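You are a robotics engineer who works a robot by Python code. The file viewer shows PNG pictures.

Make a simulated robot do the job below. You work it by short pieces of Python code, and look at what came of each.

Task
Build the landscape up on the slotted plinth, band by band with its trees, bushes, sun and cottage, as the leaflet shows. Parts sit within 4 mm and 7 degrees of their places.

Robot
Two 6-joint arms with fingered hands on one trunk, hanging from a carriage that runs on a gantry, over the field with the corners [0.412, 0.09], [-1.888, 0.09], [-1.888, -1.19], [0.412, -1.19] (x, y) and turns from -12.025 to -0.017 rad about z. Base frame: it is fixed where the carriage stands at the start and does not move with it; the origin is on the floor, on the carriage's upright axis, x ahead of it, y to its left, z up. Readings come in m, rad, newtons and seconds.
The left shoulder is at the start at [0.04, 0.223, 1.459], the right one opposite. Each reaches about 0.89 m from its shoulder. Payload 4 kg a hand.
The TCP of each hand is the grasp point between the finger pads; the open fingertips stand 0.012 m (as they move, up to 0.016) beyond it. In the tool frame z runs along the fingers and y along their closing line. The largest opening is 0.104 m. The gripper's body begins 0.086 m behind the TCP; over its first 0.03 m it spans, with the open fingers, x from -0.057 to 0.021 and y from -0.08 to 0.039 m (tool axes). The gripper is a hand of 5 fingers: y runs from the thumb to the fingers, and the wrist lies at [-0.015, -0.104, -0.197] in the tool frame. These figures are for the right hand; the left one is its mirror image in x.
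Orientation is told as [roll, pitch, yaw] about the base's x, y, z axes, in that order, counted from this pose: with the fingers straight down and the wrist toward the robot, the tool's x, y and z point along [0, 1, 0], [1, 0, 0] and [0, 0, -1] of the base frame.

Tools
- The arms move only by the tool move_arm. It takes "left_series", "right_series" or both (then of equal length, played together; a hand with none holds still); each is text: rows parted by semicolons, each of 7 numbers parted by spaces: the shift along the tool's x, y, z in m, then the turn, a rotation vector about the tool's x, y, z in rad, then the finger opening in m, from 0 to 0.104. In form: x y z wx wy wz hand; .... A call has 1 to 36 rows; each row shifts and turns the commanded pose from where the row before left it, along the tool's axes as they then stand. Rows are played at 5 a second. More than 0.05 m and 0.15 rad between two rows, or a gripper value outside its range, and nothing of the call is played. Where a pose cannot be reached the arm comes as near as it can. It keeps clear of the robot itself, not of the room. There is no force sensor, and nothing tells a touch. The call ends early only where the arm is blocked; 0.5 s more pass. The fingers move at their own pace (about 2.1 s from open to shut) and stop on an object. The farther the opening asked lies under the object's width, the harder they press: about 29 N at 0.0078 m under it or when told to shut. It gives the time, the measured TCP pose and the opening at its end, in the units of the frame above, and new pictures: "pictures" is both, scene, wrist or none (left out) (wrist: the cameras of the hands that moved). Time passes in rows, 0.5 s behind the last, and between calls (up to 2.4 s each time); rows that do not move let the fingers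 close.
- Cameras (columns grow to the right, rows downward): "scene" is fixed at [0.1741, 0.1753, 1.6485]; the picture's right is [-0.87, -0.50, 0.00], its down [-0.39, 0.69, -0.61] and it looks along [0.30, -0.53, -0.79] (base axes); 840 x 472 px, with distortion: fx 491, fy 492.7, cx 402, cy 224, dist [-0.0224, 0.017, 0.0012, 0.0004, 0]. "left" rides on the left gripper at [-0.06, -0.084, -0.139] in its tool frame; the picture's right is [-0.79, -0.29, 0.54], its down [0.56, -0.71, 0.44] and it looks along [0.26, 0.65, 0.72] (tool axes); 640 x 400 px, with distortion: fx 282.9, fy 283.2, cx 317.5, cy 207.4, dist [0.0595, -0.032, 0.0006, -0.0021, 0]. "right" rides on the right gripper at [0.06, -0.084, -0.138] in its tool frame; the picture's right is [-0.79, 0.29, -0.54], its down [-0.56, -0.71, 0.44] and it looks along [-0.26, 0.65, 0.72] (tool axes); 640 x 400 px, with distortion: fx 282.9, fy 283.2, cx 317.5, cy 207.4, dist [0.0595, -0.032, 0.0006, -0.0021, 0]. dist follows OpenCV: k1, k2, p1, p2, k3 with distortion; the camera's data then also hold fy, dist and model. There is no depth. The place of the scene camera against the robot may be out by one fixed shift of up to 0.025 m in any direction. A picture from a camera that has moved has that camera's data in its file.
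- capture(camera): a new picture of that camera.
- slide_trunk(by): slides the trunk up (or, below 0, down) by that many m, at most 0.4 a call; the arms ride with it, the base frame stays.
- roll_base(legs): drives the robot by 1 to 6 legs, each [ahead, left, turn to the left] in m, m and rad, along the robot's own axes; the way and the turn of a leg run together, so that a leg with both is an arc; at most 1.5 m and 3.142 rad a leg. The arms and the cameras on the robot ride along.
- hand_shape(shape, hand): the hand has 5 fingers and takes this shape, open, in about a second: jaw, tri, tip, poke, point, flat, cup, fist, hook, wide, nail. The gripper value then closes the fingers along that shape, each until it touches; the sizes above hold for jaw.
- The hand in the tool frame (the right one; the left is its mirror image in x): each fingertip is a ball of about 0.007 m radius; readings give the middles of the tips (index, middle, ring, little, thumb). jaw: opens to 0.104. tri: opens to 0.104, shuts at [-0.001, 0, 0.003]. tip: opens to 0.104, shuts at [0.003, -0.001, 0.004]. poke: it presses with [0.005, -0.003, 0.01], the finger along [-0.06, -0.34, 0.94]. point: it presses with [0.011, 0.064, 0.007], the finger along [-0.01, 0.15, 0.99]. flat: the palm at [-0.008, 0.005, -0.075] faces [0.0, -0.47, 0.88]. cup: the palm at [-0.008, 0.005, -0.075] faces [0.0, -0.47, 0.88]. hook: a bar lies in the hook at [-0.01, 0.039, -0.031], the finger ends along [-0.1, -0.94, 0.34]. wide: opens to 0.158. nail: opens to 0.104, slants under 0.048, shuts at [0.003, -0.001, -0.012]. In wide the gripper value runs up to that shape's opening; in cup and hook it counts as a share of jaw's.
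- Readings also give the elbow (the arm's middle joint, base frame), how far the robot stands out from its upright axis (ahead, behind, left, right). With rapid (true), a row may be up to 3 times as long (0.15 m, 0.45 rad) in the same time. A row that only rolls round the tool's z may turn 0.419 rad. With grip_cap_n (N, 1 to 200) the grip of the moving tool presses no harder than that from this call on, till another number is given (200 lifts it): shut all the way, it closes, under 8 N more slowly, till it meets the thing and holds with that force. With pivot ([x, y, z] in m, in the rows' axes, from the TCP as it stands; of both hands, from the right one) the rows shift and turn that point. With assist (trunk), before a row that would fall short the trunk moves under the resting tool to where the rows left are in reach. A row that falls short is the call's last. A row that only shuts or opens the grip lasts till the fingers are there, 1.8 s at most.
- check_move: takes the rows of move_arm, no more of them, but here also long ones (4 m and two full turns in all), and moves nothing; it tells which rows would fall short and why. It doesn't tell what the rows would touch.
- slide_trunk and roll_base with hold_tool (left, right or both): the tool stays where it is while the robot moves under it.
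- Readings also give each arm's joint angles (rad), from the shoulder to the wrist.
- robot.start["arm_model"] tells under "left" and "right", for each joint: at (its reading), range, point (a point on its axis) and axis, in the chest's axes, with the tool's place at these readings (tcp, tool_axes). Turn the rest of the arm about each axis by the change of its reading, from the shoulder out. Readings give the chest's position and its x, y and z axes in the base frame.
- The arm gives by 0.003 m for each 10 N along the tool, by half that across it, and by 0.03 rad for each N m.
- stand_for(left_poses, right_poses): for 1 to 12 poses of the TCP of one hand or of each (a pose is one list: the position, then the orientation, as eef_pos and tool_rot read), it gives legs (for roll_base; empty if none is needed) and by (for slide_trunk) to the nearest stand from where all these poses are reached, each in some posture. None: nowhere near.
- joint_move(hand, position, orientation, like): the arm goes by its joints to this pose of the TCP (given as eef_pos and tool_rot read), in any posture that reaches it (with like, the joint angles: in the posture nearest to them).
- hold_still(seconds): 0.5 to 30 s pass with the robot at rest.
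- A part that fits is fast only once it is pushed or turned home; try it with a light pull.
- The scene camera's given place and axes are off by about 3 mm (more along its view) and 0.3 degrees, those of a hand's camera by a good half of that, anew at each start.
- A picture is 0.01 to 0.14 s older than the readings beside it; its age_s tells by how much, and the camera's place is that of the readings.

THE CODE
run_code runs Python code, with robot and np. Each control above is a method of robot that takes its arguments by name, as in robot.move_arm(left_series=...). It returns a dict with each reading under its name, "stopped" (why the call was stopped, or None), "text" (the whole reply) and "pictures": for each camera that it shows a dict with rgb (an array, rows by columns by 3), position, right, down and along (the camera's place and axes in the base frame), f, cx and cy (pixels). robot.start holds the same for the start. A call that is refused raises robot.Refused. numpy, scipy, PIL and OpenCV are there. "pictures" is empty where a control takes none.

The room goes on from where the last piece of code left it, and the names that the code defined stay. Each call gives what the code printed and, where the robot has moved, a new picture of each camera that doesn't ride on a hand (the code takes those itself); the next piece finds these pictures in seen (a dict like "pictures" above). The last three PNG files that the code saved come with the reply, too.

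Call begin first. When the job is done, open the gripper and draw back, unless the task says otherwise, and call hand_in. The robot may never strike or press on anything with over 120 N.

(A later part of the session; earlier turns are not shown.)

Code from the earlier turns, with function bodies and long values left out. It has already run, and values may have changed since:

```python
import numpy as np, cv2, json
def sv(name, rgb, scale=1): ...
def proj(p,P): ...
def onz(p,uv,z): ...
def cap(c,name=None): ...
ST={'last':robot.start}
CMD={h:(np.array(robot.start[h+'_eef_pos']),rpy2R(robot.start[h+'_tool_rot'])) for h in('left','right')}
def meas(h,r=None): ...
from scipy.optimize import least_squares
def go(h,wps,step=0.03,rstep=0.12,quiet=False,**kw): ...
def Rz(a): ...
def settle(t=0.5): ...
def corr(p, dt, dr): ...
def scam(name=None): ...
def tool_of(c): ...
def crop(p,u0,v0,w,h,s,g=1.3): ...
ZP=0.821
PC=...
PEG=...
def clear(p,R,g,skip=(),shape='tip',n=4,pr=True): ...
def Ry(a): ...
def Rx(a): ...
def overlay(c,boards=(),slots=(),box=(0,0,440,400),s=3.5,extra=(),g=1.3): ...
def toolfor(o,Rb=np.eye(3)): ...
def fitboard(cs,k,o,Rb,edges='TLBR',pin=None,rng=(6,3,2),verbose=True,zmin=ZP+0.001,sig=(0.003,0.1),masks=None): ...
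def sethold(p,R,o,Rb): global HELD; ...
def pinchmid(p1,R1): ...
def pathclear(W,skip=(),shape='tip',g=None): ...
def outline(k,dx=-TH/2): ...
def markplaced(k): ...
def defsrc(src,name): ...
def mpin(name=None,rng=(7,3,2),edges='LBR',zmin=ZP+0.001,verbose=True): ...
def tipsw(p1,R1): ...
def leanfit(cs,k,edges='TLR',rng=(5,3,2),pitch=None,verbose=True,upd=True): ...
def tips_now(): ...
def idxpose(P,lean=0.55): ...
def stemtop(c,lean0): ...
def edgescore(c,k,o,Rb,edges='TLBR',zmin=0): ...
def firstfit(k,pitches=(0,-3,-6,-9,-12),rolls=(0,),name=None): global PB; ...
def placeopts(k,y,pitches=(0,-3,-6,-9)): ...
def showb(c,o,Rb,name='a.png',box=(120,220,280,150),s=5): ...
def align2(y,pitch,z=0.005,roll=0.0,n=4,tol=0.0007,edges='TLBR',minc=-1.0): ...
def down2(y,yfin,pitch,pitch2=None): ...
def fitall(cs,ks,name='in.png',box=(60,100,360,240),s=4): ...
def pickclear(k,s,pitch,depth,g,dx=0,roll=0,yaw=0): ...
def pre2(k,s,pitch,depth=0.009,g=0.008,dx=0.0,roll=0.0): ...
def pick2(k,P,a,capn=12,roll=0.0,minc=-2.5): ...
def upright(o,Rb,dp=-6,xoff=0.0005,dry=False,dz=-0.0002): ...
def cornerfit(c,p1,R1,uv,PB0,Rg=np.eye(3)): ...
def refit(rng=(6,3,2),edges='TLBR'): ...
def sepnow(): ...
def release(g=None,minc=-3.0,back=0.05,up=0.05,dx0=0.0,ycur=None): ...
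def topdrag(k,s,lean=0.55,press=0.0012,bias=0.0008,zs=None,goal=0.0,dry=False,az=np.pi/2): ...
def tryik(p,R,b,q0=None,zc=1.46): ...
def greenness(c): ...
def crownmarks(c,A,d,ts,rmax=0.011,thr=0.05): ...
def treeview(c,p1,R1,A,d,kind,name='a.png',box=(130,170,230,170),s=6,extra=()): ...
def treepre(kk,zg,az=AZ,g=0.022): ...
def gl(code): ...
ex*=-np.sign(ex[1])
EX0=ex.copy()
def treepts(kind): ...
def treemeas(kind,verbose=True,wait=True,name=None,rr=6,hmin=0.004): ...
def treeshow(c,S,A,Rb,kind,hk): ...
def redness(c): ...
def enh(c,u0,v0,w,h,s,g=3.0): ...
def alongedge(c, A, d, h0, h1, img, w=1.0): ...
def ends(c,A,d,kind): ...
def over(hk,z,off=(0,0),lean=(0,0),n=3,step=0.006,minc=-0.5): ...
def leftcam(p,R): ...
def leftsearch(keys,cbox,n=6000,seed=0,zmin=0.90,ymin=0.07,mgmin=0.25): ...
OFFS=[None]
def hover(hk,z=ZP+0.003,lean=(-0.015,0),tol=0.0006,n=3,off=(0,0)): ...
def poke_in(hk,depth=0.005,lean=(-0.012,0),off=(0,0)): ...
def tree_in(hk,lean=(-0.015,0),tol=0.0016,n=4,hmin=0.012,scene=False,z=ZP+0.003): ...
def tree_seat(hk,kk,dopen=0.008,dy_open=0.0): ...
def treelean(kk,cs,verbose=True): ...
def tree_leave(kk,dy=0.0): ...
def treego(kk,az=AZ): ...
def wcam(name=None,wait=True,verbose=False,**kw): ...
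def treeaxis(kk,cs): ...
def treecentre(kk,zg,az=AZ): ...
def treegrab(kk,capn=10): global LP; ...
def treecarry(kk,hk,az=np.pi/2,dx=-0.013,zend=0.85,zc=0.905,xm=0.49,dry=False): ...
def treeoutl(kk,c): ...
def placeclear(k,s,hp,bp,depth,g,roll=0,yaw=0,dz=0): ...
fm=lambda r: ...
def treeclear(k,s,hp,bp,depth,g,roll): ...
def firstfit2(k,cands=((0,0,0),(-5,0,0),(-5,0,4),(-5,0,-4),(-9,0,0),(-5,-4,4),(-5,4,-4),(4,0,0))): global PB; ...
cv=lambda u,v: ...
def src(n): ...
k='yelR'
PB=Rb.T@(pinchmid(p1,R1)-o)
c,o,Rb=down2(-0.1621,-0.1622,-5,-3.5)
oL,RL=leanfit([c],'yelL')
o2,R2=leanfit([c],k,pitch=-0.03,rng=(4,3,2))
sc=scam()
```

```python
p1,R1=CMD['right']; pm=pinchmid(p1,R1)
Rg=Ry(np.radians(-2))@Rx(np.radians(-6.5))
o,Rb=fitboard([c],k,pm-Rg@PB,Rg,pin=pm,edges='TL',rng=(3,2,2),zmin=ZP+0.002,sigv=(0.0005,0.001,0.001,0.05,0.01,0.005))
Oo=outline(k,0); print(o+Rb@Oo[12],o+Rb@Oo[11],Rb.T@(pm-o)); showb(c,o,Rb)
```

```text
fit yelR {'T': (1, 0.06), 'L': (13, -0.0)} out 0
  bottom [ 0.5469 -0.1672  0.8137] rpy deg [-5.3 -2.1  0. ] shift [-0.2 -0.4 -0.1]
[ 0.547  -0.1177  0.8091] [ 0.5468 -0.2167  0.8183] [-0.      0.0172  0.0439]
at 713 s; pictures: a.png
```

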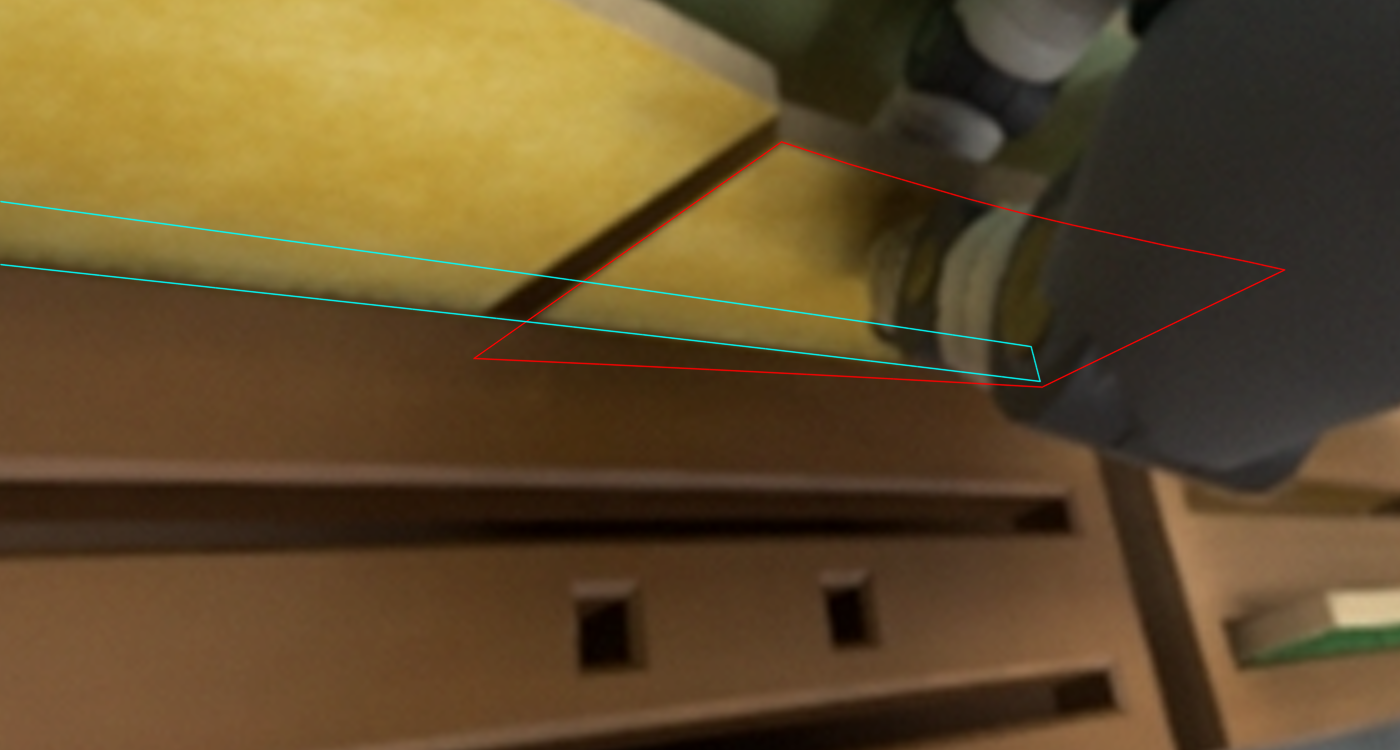

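```python
sethold(p1,R1,o,Rb)
Rt=Ry(np.radians(-3))
W=[toolfor([0.5469,-0.1675,0.8205],Rt@Rx(np.radians(-4)))+(None,3),toolfor([0.5467,-0.1665,ZP+0.006],Ry(np.radians(-4)))+(None,5)]
go('right',W,quiet=True); c,o,Rb=mpin(edges='TLBR',rng=(4,3,2)); showb(c,o,Rb)
```

```text
fit yelR {'T': (0, None), 'L': (2, 0.06), 'B': (2, 0.19), 'R': (0, None)} out 3
  bottom [ 0.5495 -0.1713  0.8228] rpy deg [-1.5 -5.2  0.1] shift [-0.2 -0.5  0.1]
  BL [ 0.5495 -0.1216  0.8215] BR [ 0.5495 -0.221   0.824 ] lag [ 0.5 -3.2 -3.5] thumb [0.0011, -0.0064, 0.0039]
at 715 s; pictures: scene, a.png
```

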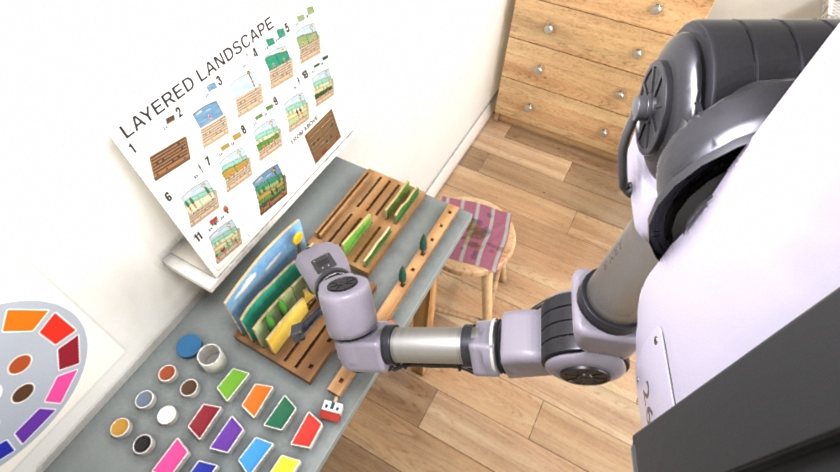

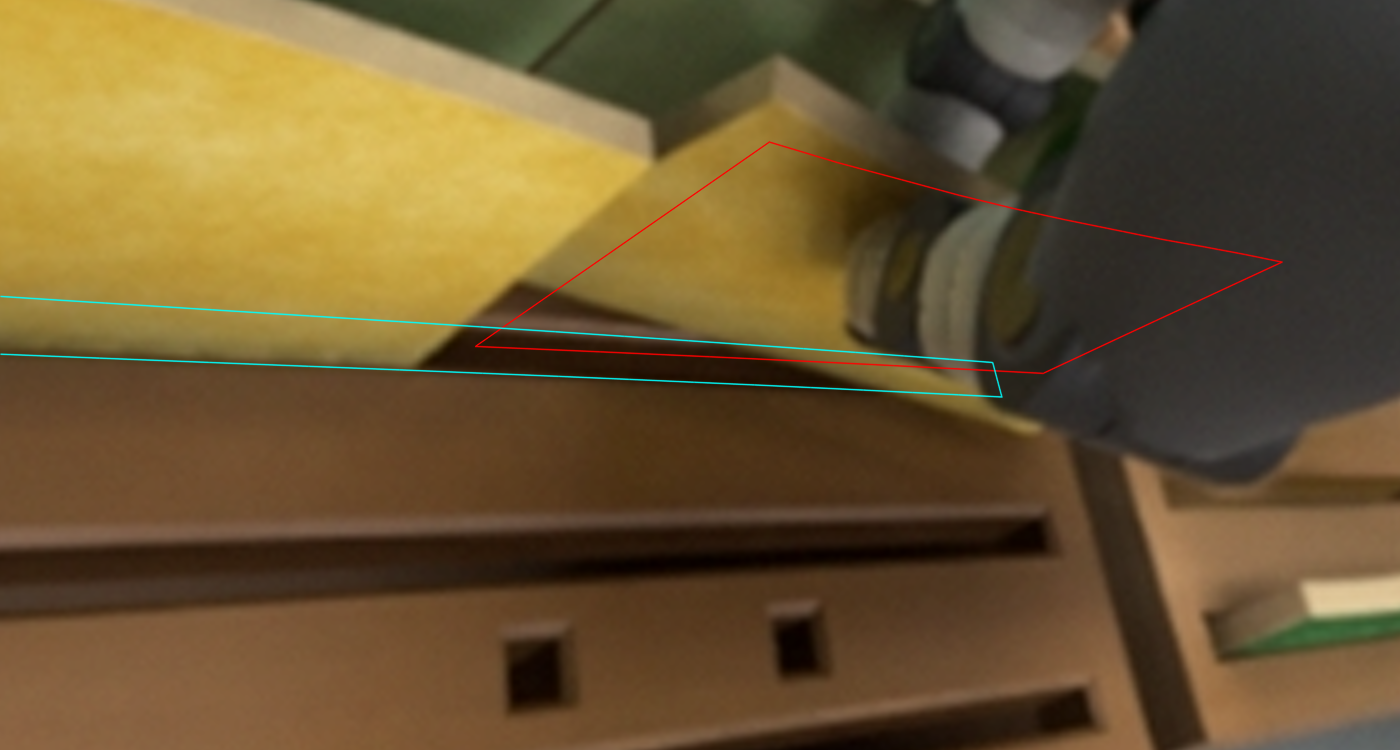

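```python
sc_old=sc; sc=scam(); sv('b.png',np.hstack([crop(sc_old,220,205,180,185,4,1.0),crop(sc,220,205,180,185,4,1.0)])); sv('c.png',crop(c,0,0,640,400,2,1.3))
c_=wcam(verbose=True); print(ST['last']['right_fingertips']); print(meas('right')[0],tool_of(c_)[0],OFFS)
clear(*CMD['right'],0.0,skip=[k],n=6)
```

```text
loc: leaf 26 holes ['d1', 'd2'] slots 19 corr [ 0.5 -0.4  1.5  3.1  3.6  4.4] rms 0.89 0.79
[[0.0054, 0.008, 0.0041], [-0.0099, -0.0027, -0.0581], [-0.0278, -0.004, -0.0667], [-0.0432, -0.0073, -0.0705], [0.0011, -0.0064, 0.0039]]
[ 0.5408 -0.1523  0.8697] [ 0.5426 -0.1544  0.8698] [(array([ 0.0018, -0.0021,  0.0001]), array([ 0.5408, -0.1523,  0.8697]))]
[(4.1, 'lgR', 'index0'), (6.2, 't1', 'ring1'), (27.2, 'tealR', 'index1'), (29.7, 'yelL', 'thumb0'), (35.2, 'lgL', 'index1'), (35.5, 'plinth', 'thumb0')]
at 716 s; pictures: scene, b.png, c.png
```

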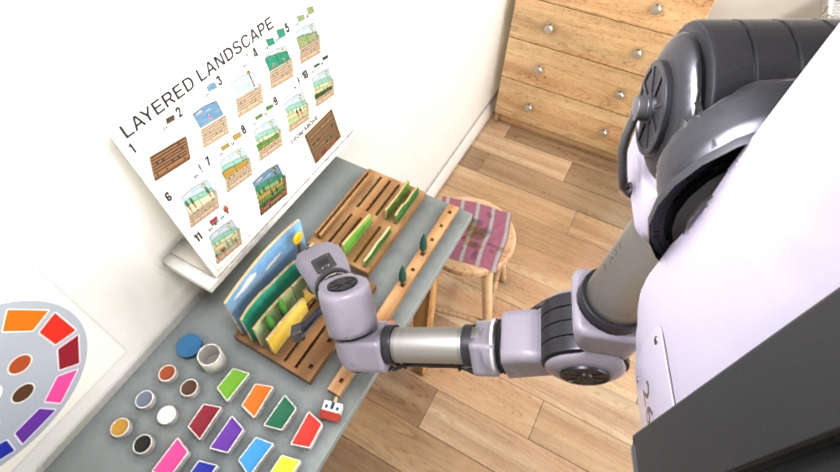

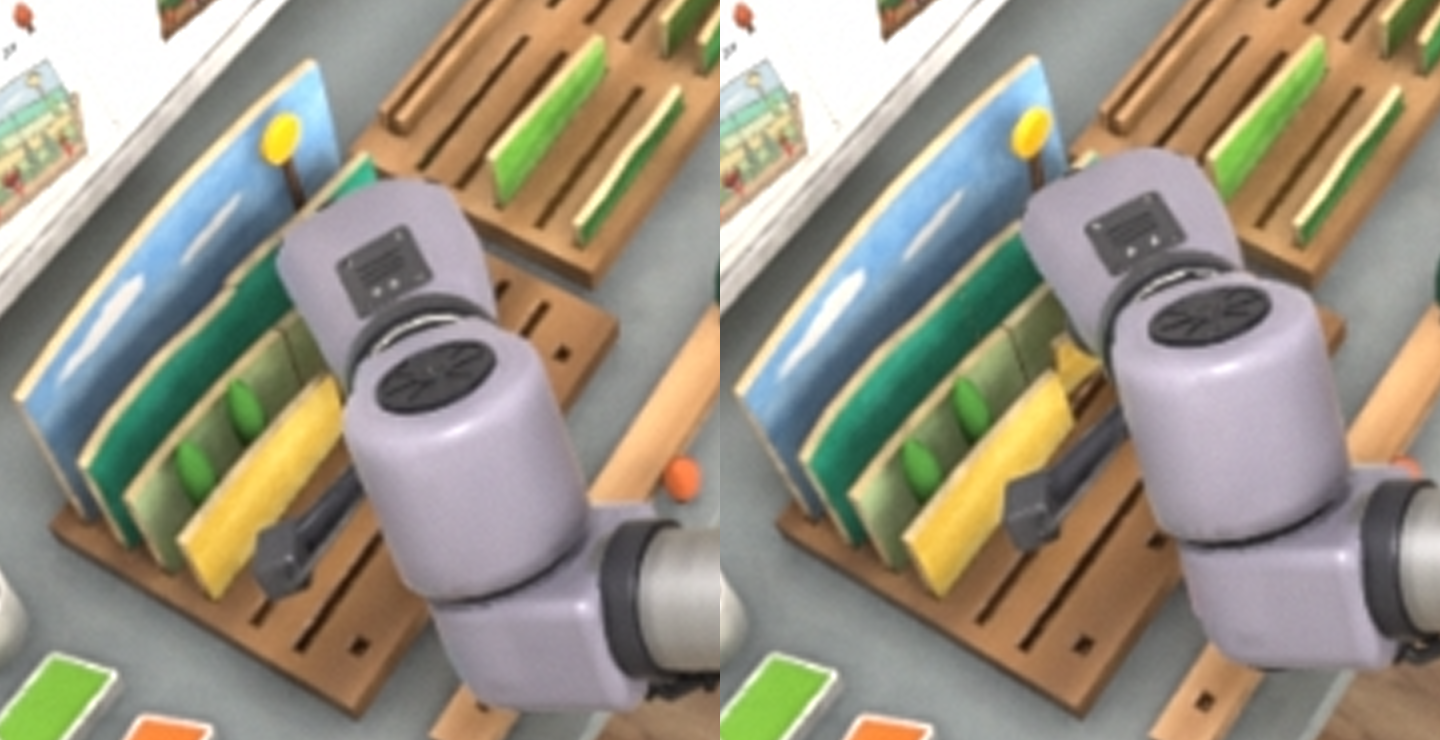

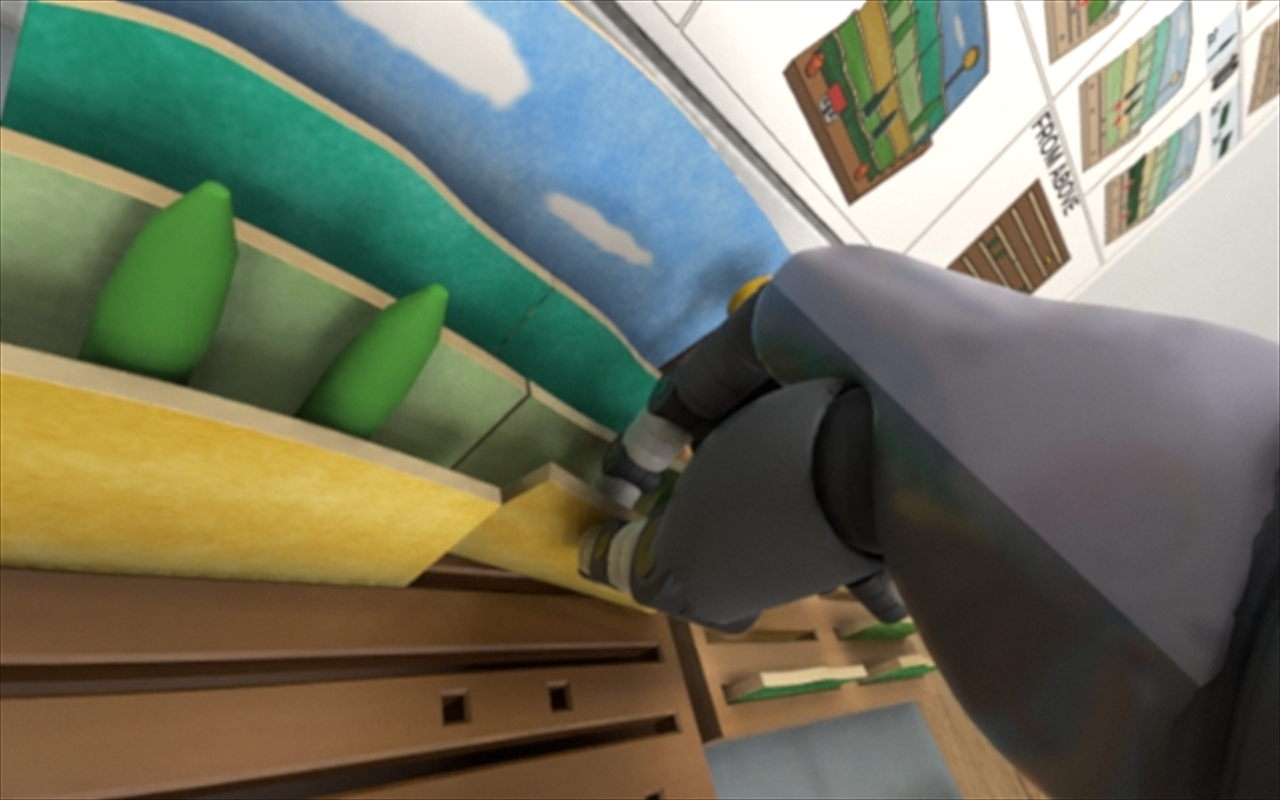

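```python
p1,R1=CMD['right']
o,Rb=cornerfit(c,p1,R1,{0:np.array([120+778/5,220+100/5])-0.5,11:np.array([120+1040/5,220+435/5])-0.5},PB,Rg=Rz(-0.2)@Ry(-0.1))
Oo=outline(k,0); print(o+Rb@Oo[12],o+Rb@Oo[11]); sethold(p1,R1,o,Rb)
o_,Rb_=fitboard([c],k,o,Rb,pin=pinchmid(p1,R1),edges='TB',rng=(3,2),sig=(0.0007,0.05)); print(o_+Rb_@Oo[12],o_+Rb_@Oo[11]); showb(c,o_,Rb_)
```

```text
cornerfit [-0.1 -0.1 -0.  -0.1  0.2  0.4 -0.   0.1  0.2  0.3] [-0.0001  0.0176  0.0438] [ 0.8408 -1.7385 -5.7853]
[ 0.5503 -0.1205  0.8226] [ 0.5403 -0.2194  0.8211]
  fit yelR {'T': (2, 0.15), 'B': (0, None)} out 0
  bottom [ 0.5458 -0.1705  0.8219] rpy deg [ 0.2 -2.4 -5.1] shift [-0.2  0.  -0.1]
[ 0.5502 -0.121   0.8221] [ 0.5414 -0.22    0.8217]
at 716 s; pictures: a.png
```

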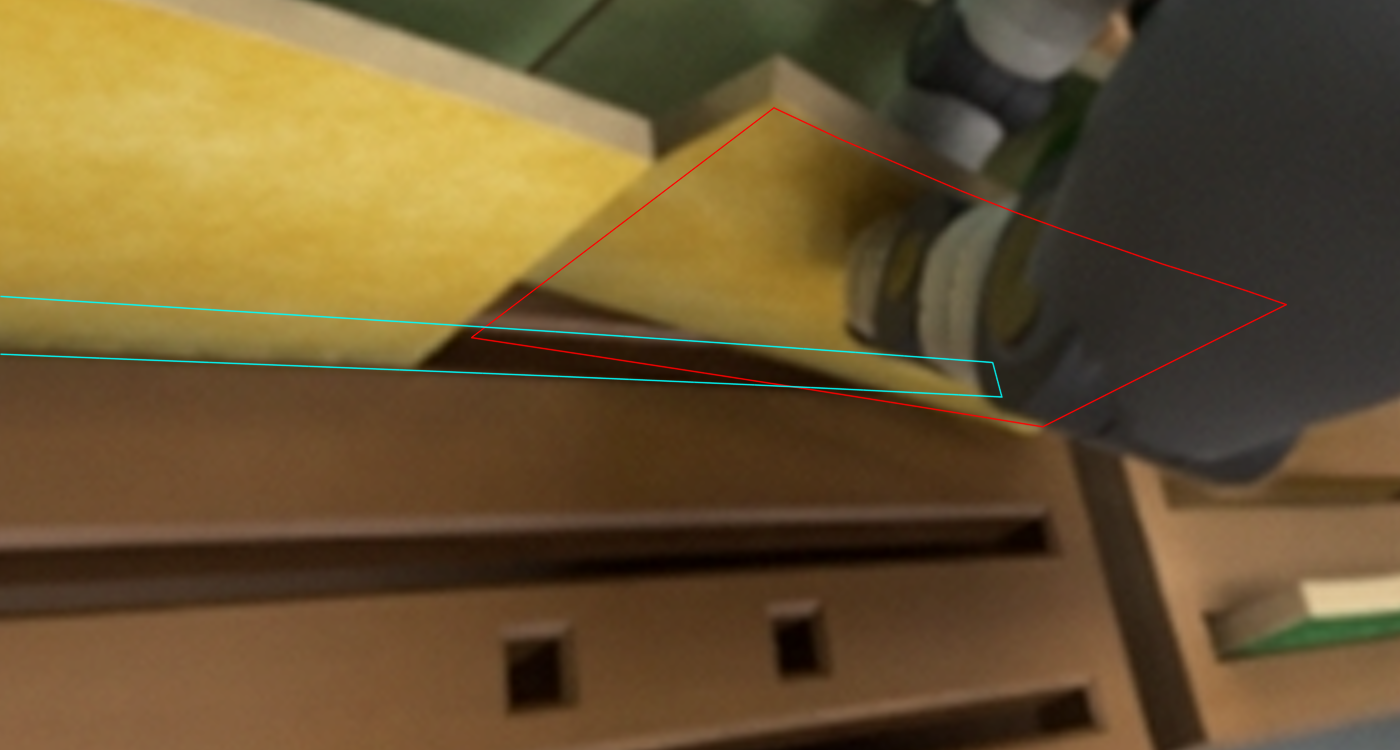

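```python
defsrc('''
def handfit(c,p1,R1,corners,lines,PB0,Rg=np.eye(3),sp=(0.0007,0.002,0.002)):
    O=outline(k); pm=pinchmid(p1,R1); E={'L':(12,0),'B':(11,12),'R':(10,11)}
    def f(x):
        Rb_=Rot.from_rotvec(x[3:]).as_matrix()@Rg; pb=PB0+x[:3]; o_=pm-Rb_@pb; r=[]
        for i,u in corners.items(): r+=list(proj(c,o_+Rb_@O[i])[0]-u)
        for e,u in lines:
            U=proj(c,o_+dens(O[list(E[e])],False,30)@Rb_.T); j=min(np.argmin(np.linalg.norm(U-u,axis=1)),len(U)-2); t=nv(U[j+1]-U[j]); d=u-U[j]; r.append(t[0]*d[1]-t[1]*d[0])
        return np.r_[r,x[:3]/np.array(sp),x[3:]/0.3]
    s=least_squares(f,np.zeros(6),x_scale=[1e-3]*3+[1e-2]*3); Rb_=Rot.from_rotvec(s.x[3:]).as_matrix()@Rg; pb=PB0+s.x[:3]
    print('handfit',np.round(s.fun,1),pb,np.degrees(Rot.from_matrix(Rb_).as_euler('xyz'))); return pm-Rb_@pb,Rb_
''','handfit')
Z=lambda u,v,b=(120,220),s=5: np.array([b[0]+u/s,b[1]+v/s])-0.5
o,Rb=handfit(c,p1,R1,{0:Z(778,100)},[('L',Z(660,162)),('B',Z(525,285)),('B',Z(760,352)),('B',Z(1030,434))],PB,Rg=Rz(-0.2)@Ry(-0.1))
print(o+Rb@Oo[12],o+Rb@Oo[11]); showb(c,o,Rb)
```

```text
handfit [ 0.  -0.2  0.  -0.   0.2 -0.2  0.3  0.2  0.4  0.2 -0.3  0.1] [0.     0.0172 0.0445] [ 3.3919 -9.4966 -9.6783]
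[ 0.5584 -0.1196  0.8239] [ 0.5427 -0.2176  0.8181]
at 716 s; pictures: a.png
```

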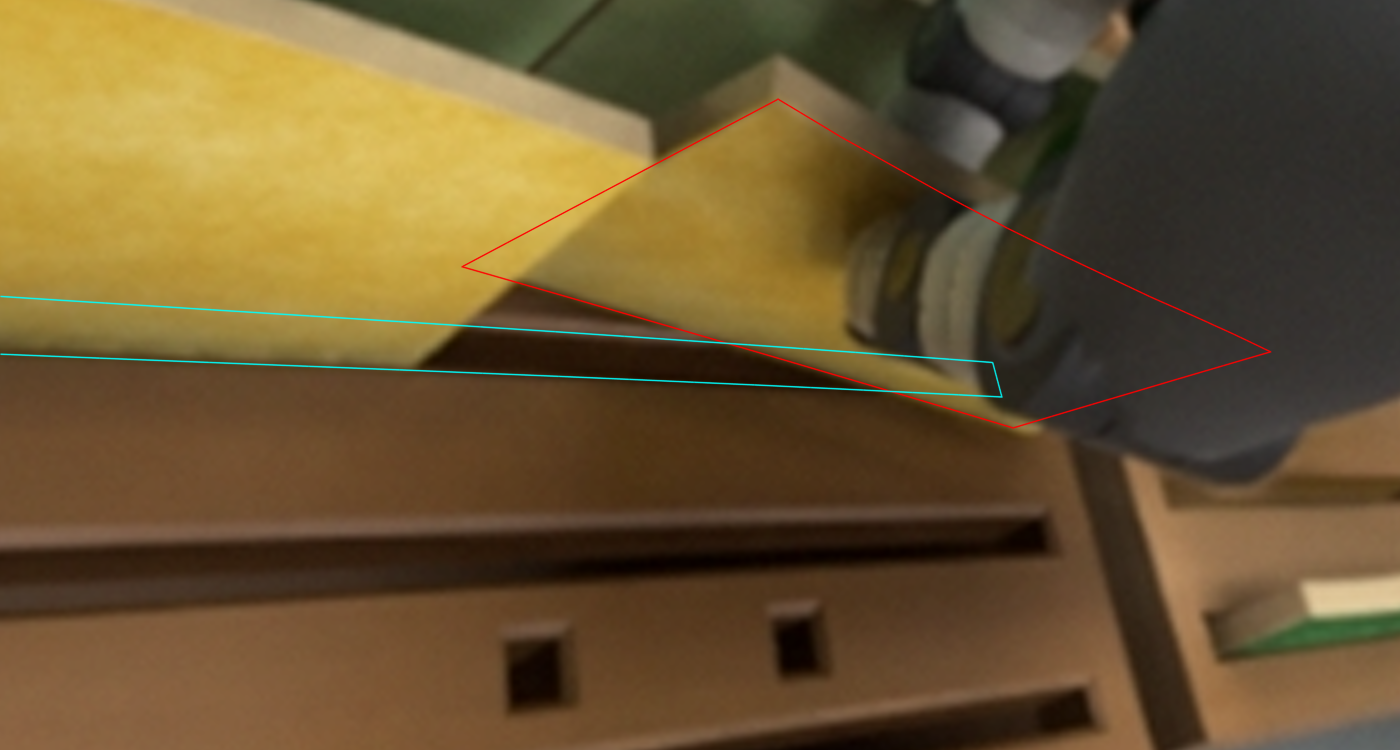

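```python
sethold(p1,R1,o,Rb)
W=[(p1+[-0.001,-0.001,0.008],None,None,3),toolfor([0.541,-0.171,ZP+0.014],Rx(np.radians(2))@Ry(np.radians(-7)))+(None,4)]
print(pathclear(W,skip=['plinth'])); go('right',W,quiet=True); c,o,Rb=refit(); print(ST['last']['right_fingertips'][4])
# plinth shift from the fixed scene camera
sc=scam()
def shift(a,b,P,h=7):
    u=proj(a,P)[0]; i,j=int(round(u[0])),int(round(u[1])); ga=cv2.resize(a['rgb'][j-h:j+h+1,i-h:i+h+1].astype('f4'),None,fx=8,fy=8,interpolation=cv2.INTER_CUBIC); gb=cv2.resize(b['rgb'][j-h-4:j+h+5,i-h-4:i+h+5].astype('f4'),None,fx=8,fy=8,interpolation=cv2.INTER_CUBIC)
    m=cv2.matchTemplate(gb,ga,cv2.TM_CCOEFF_NORMED); jj,ii=np.unravel_index(m.argmax(),m.shape); d=np.array([ii-32,jj-32])/8; return np.round((onz(a,u+d,P[2])-onz(a,u,P[2]))*1000,1),round(float(m.max()),3)
for n_,P_ in dict(b1=[0.4769,-0.0265,ZP],cornerFL=[0.4635,-0.0025,ZP],cornerBL=[0.632,-0.0025,ZP],dgend=[0.499,-0.0125,ZP],cornerFR=[0.4635,-0.2225,ZP],b2=[0.4768,-0.1923,ZP],rack=[0.489,-0.238,ZP]).items(): print(n_,shift(sc_old,sc,np.array(P_)))
```

```text
(-5.0, 'yelR', 'held')
score 28 bottom [ 0.5418 -0.1704  0.8374] [ 0.8 -6.   3.4]
[0.0005, -0.007, 0.0029]
b1 (array([-1.3, -1.2,  0. ]), 0.957)
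cornerFL (array([-1.2, -1.2,  0. ]), 0.987)
cornerBL (array([-1.4, -2.2,  0. ]), 0.989)
dgend (array([-1.2, -1.7,  0. ]), 0.979)
cornerFR (array([11.5, -3.8,  0. ]), -0.027)
b2 (array([-11.3,   3.6,   0. ]), 0.431)
rack (array([ 8.8, -5.7,  0. ]), 0.202)
at 718 s; pictures: scene, a.png
```

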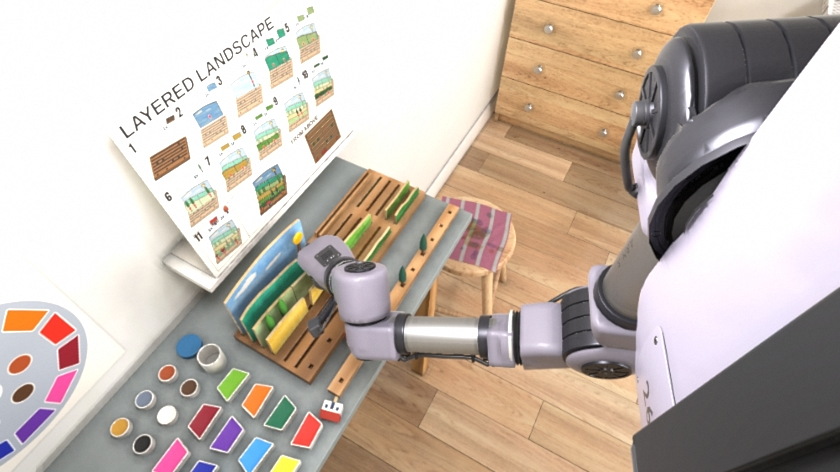

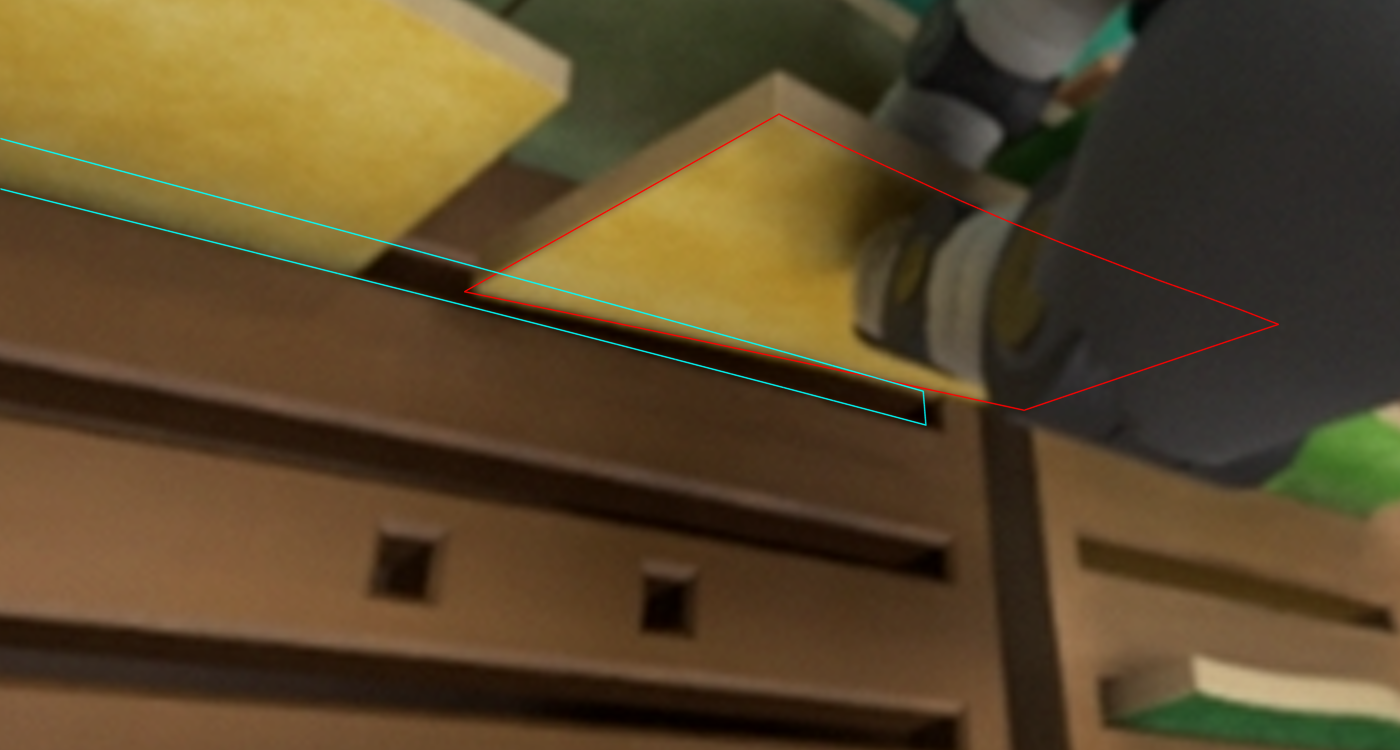

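```python
PC[k]['pos']=None
s_=src('loc').replace('def loc(','def locmarks(').split('    if not X and not len(Xs):')[0]+'    return q,np.array(X),np.array(U),nl,hs,Xs,Us,Ns\n'
s_=s_.replace('<0.0035','<0.005')
defsrc(s_,'locmarks')
settle(0.5); raw=cap('right'); M_=[locmarks(raw,eef=meas('right'))]
print(M_[0][3],M_[0][4],len(M_[0][5]))
PCEN=np.array([0.548,-0.1125,0.0])
def ptr(X,t): return (np.atleast_2d(X)-PCEN)@Rz(t[2]).T+PCEN+[t[0],t[1],0]
SCN=[([0.4769,-0.0265,ZP],[-1.3,-1.2]),([0.4635,-0.0025,ZP],[-1.2,-1.2]),([0.632,-0.0025,ZP],[-1.4,-2.2]),([0.499,-0.0125,ZP],[-1.2,-1.7])]
def fb(x,ws):
    t=x[:3]; r=[]
    for i,(q,X_,U_,nl,hs,Xs,Us,Ns) in enumerate(M_):
        y=x[3+6*i:9+6*i]; oo=corr(q,y[:3],y[3:]); XX=np.vstack([X_[:nl],ptr(X_[nl:],t)])
        r+=list((proj(oo,XX)-U_).ravel()/0.25)+list(((proj(oo,ptr(Xs,t))-Us)*Ns).sum(1)/0.5)+list(y[:3]/0.0009)+list(y[3:]/0.0016)
    for P_,d in SCN: r+=list(ws*((ptr(P_,t)[0]-P_)[:2]*1000-d)/0.3)
    return np.array(r)
for ws in (0,1):
    s=least_squares(fb,np.zeros(9),args=(ws,),x_scale=1e-3,loss='soft_l1'); print(np.round(s.x*1000,2),np.sqrt((s.fun**2).mean()))
```

```text
17 ['d1', 'd2'] 22
[-2.04 -2.34 -7.44  0.83 -0.42 -0.49  0.21  0.49  1.54] 0.3954079457881125
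[-2.09 -1.96 -7.7   0.69 -0.46 -0.67  0.16  0.34  2.14] 0.4784090015362448
at 718 s; pictures: scene
```

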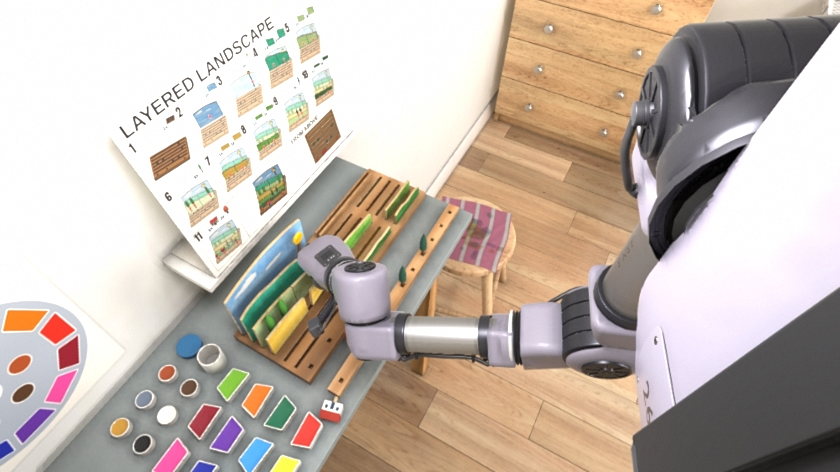

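```python
TW=[np.eye(3),np.zeros(3)]   # base -> working frame
defsrc('''
def cap(c,name=None):
    r=robot.capture(camera=c); p=dict(r['pictures'][c])
    p['rd']={k:v for k,v in r.items() if k not in('pictures','text')}
    p['position']=TW[0]@np.array(p['position'])+TW[1]
    for a in ('right','down','along'): p[a]=TW[0]@np.array(p[a])
    if name: PIC[name]=p
    return p
def meas(h,r=None):
    r=r or ST['last']; return TW[0]@np.array(r[h+'_eef_pos'])+TW[1],TW[0]@rpy2R(r[h+'_tool_rot'])
def reframe(t):
    global OL,ex,ey,nL,cL,EX0
    A=Rz(-t[2]); b=PCEN-A@(PCEN+[t[0],t[1],0]); f=lambda X:A@np.array(X)+b
    TW[0],TW[1]=A@TW[0],A@TW[1]+b
    OL,cL=f(OL),f(cL); ex,ey,nL=A@ex,A@ey,A@nL; EX0=ex.copy()
    for n,v in PC.items():
        if v['pos'] is not None and 'dz' not in v: v['pos']=f([*v['pos'],0])[:2]
    for n,v in PEG.items():
        if v['pos'] is not None and v['pos'][0]<0.44: v['pos']=f([*v['pos'],0])[:2]
    for h in CMD: CMD[h]=(f(CMD[h][0]),A@CMD[h][1])
    OFFS[0]=None
''','reframe')
print(np.allclose(ex,EX0))
reframe([-0.00207,-0.0021,-0.0076])
print(TW,{n:v['pos'] for n,v in PC.items() if 'dz' not in v},PEG['d1'],PEG['d2'])
c=wcam(verbose=True); print(tool_of(c)[0]-meas('right')[0])
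c,o,Rb=mpin(edges='TLBR',rng=(4,3,2)); oL,RL=leanfit([c],'yelL'); sv('a.png',overlay(c,[('yelL',oL,RL),(k,o,Rb)],[0.5467,0.5229,0.499],box=(100,200,300,180),s=4.5))
```

```text
True
[array([[ 1.    , -0.0076,  0.    ],
       [ 0.0076,  1.    ,  0.    ],
       [ 0.    ,  0.    ,  1.    ]]), array([ 0.0012, -0.0021,  0.    ])] {'grnL': array([ 0.5547, -0.2961]), 'grnR': array([ 0.5317, -0.4187]), 'dgL': array([ 0.5078, -0.4189]), 'dgR': array([ 0.5069, -0.2964])} {'pos': array([ 0.4212, -0.3329]), 'kind': 'd'} {'pos': array([ 0.4206, -0.2494]), 'kind': 'd'}
loc: leaf 17 holes ['d1', 'd2'] slots 27 corr [ 0.7 -0.4 -0.6  0.4  0.4  2.1] rms 0.13 0.14
[-0.0005 -0.001   0.0007]
  fit yelR {'T': (1, 0.09), 'L': (16, 0.03), 'B': (16, 0.0), 'R': (0, None)} out 0
  bottom [ 0.5421 -0.1672  0.8378] rpy deg [ 0.9 -5.7  3.8] shift [-0.3 -0.1 -0.1]
  BL [ 0.5387 -0.1176  0.8386] BR [ 0.5455 -0.2168  0.837 ] lag [-1.9  1.1  0.5] thumb [0.0005, -0.007, 0.0029]
  fit yelL {'T': (27, -0.03), 'L': (0, None), 'R': (13, 0.02)} out 0
  bottom [ 0.5467 -0.0617  0.809 ] rpy deg [0.  0.6 0. ] shift [0. 1. 0.]
at 719 s; pictures: scene, a.png
```

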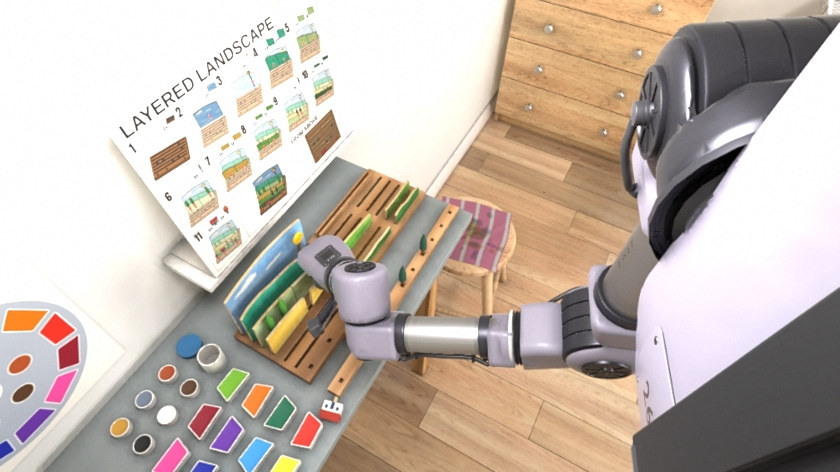

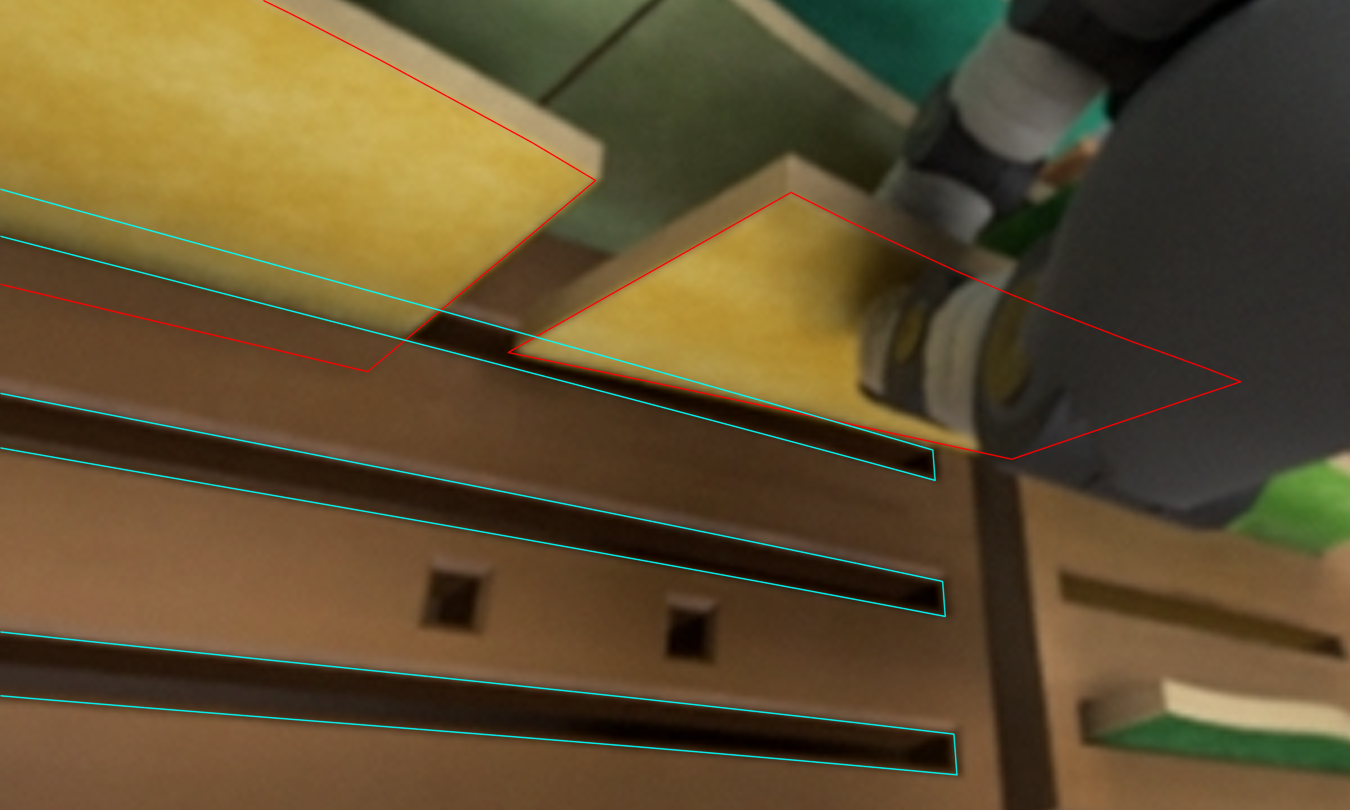

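```python
PC['yelL']['pos'][1]=-0.0617
defsrc('''
def enter(y,pitch,z=-0.004,roll=0.0):
    x=PC[k]['dest'][0]; Rt=Ry(np.radians(pitch))@Rx(np.radians(roll)); t0=np.array(ST['last']['right_fingertips'][4])
    go('right',[toolfor([x,y,ZP+0.003],Rt)+(None,2),toolfor([x,y,ZP+z],Rt)+(None,3)],quiet=True); pc=CMD['right'][0].copy()
    c,(p1,R1)=vis(); o0,Rb0=heldworld(p1,R1); pm=pinchmid(p1,R1); o,Rb=fitboard([c],k,pm-Rb0@PB,Rb0,pin=pm,edges='TLR',rng=(3,2,2),sigv=(0.0007,0.001,0.001,0.05,0.03,0.02),zmin=ZP+0.003); lag=p1-pc
    Oo=outline(k,0); print('  BL',o+Rb@Oo[12],'BR',o+Rb@Oo[11],'lag',np.round(lag*1000,1),'thumb moved',np.round((np.array(ST['last']['right_fingertips'][4])-t0)*1000,1))
    CMD['right']=(p1,R1); showb(c,o,Rb); return c,o,Rb
''','enter')
c,o,Rb=align2(-0.1655,-5,z=0.006,minc=-1.5)
if np.abs(o[:2]-[0.5467,-0.1655]).max()<0.0008: c,o,Rb=enter(-0.1617,-5)
```

```text
BL [ 0.5387 -0.1175  0.8387] BR [ 0.5456 -0.2166  0.8369] lag [-0.  0. -0.] thumb [0.0005, -0.007, 0.0029]
  err mm [-4.6 -1.5 10.8] deg [ 1.1 -0.6  4. ]
  clearance (1.9, 'yelL', 'held')
  BL [ 0.5468 -0.1169  0.8279] BR [ 0.5466 -0.2163  0.8276] lag [-0.2 -1.1  0.7] thumb [0.0005, -0.007, 0.0029]
  err mm [-0.  -1.1  0.7] deg [ 0.2 -0.2 -0.1]
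  clearance (1.9, 'yelL', 'held')
  BL [ 0.5466 -0.1158  0.8255] BR [ 0.5464 -0.2152  0.8258] lag [-0.2  0.1 -1.4] thumb [0.0005, -0.007, 0.0029]
  err mm [-0.3 -0.  -1.4] deg [-0.2  0.1 -0.1]
  fit yelR {'T': (1, 0.18), 'L': (14, 0.03), 'R': (0, None)} out 0
  bottom [ 0.5473 -0.1614  0.8175] rpy deg [-0.1 -5.9  0.2] shift [-0.2  0.  -0.3]
  BL [ 0.5472 -0.1117  0.8175] BR [ 0.5474 -0.2111  0.8176] lag [-0.2  0.2  0.7] thumb moved [0. 0. 0.]
at 725 s; pictures: scene, a.png
```

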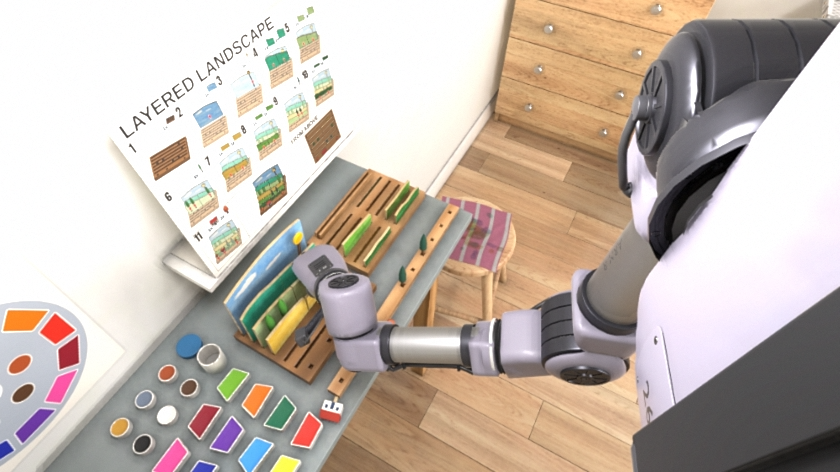

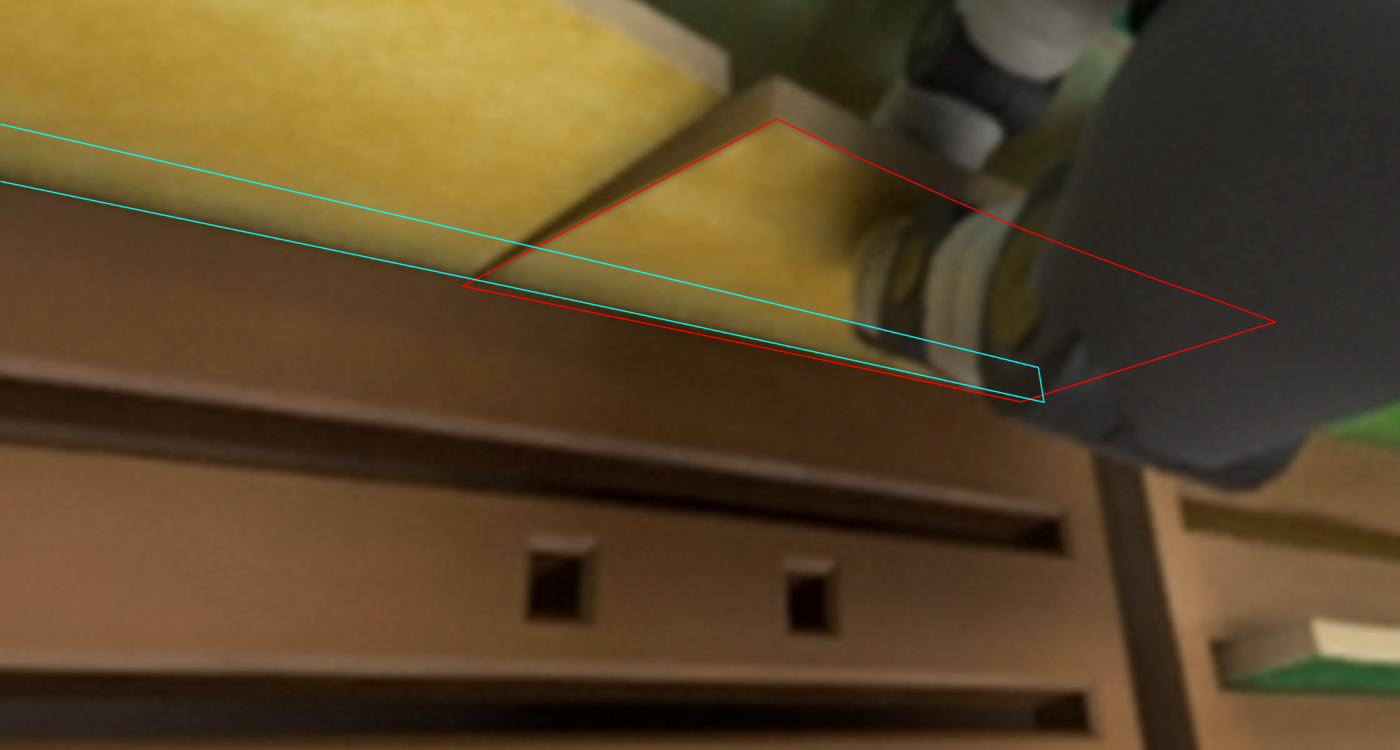

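```python
defsrc('''
def seat(o,Rb,y,pitch2):
    p1,R1=CMD['right']; x=PC[k]['dest'][0]; o=o.copy(); o[0]=np.clip(o[0],x-0.0005,x+0.0005); sethold(p1,R1,o,Rb); Rt2=Ry(np.radians(pitch2))
    go('right',[toolfor([x,y,ZP-0.007],Rt2)+(None,2),toolfor([x,y,ZP-DEP-0.0003],Rt2)+(None,3)],quiet=True); pc=CMD['right'][0].copy()
    c,(p1,R1)=vis(); o0,Rb0=heldworld(p1,R1); pm=pinchmid(p1,R1); o,Rb=fitboard([c],k,pm-Rb0@PB,Rb0,pin=pm,edges='TLR',rng=(3,2,2),sigv=(0.0007,0.001,0.001,0.03,0.03,0.005),zmin=ZP+0.003)
    Oo=outline(k,0); print('  BL',o+Rb@Oo[12],'BR',o+Rb@Oo[11],'lag',np.round((p1-pc)*1000,1),'pinch height over floor',round(pm[2]-(ZP-DEP),4),'PB',PB)
    CMD['right']=(p1,R1); showb(c,o,Rb); return c,o,Rb
''','seat')
c,o,Rb=seat(o,Rb,-0.1619,-3.2); upright(o,Rb,dp=-8,xoff=-0.0005,dry=True)
```

```text
fit yelR {'T': (1, 0.11), 'L': (12, -0.01), 'R': (0, None)} out 0
  bottom [ 0.5486 -0.1623  0.8097] rpy deg [ 0.  -3.5  0.1] shift [-0.2 -0.  -0.2]
  BL [ 0.5485 -0.1126  0.8097] BR [ 0.5488 -0.212   0.8097] lag [1.1 0.4 0.8] pinch height over floor 0.0446 PB [-0.0002  0.0168  0.0438]
dx 0.3 [(1.9, 'lgR', 'index1'), (8.4, 't1', 'ring1')] [(-1.3, 'lgR', 'index1'), (8.4, 't1', 'ring1')]
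at 726 s; pictures: scene, a.png
```

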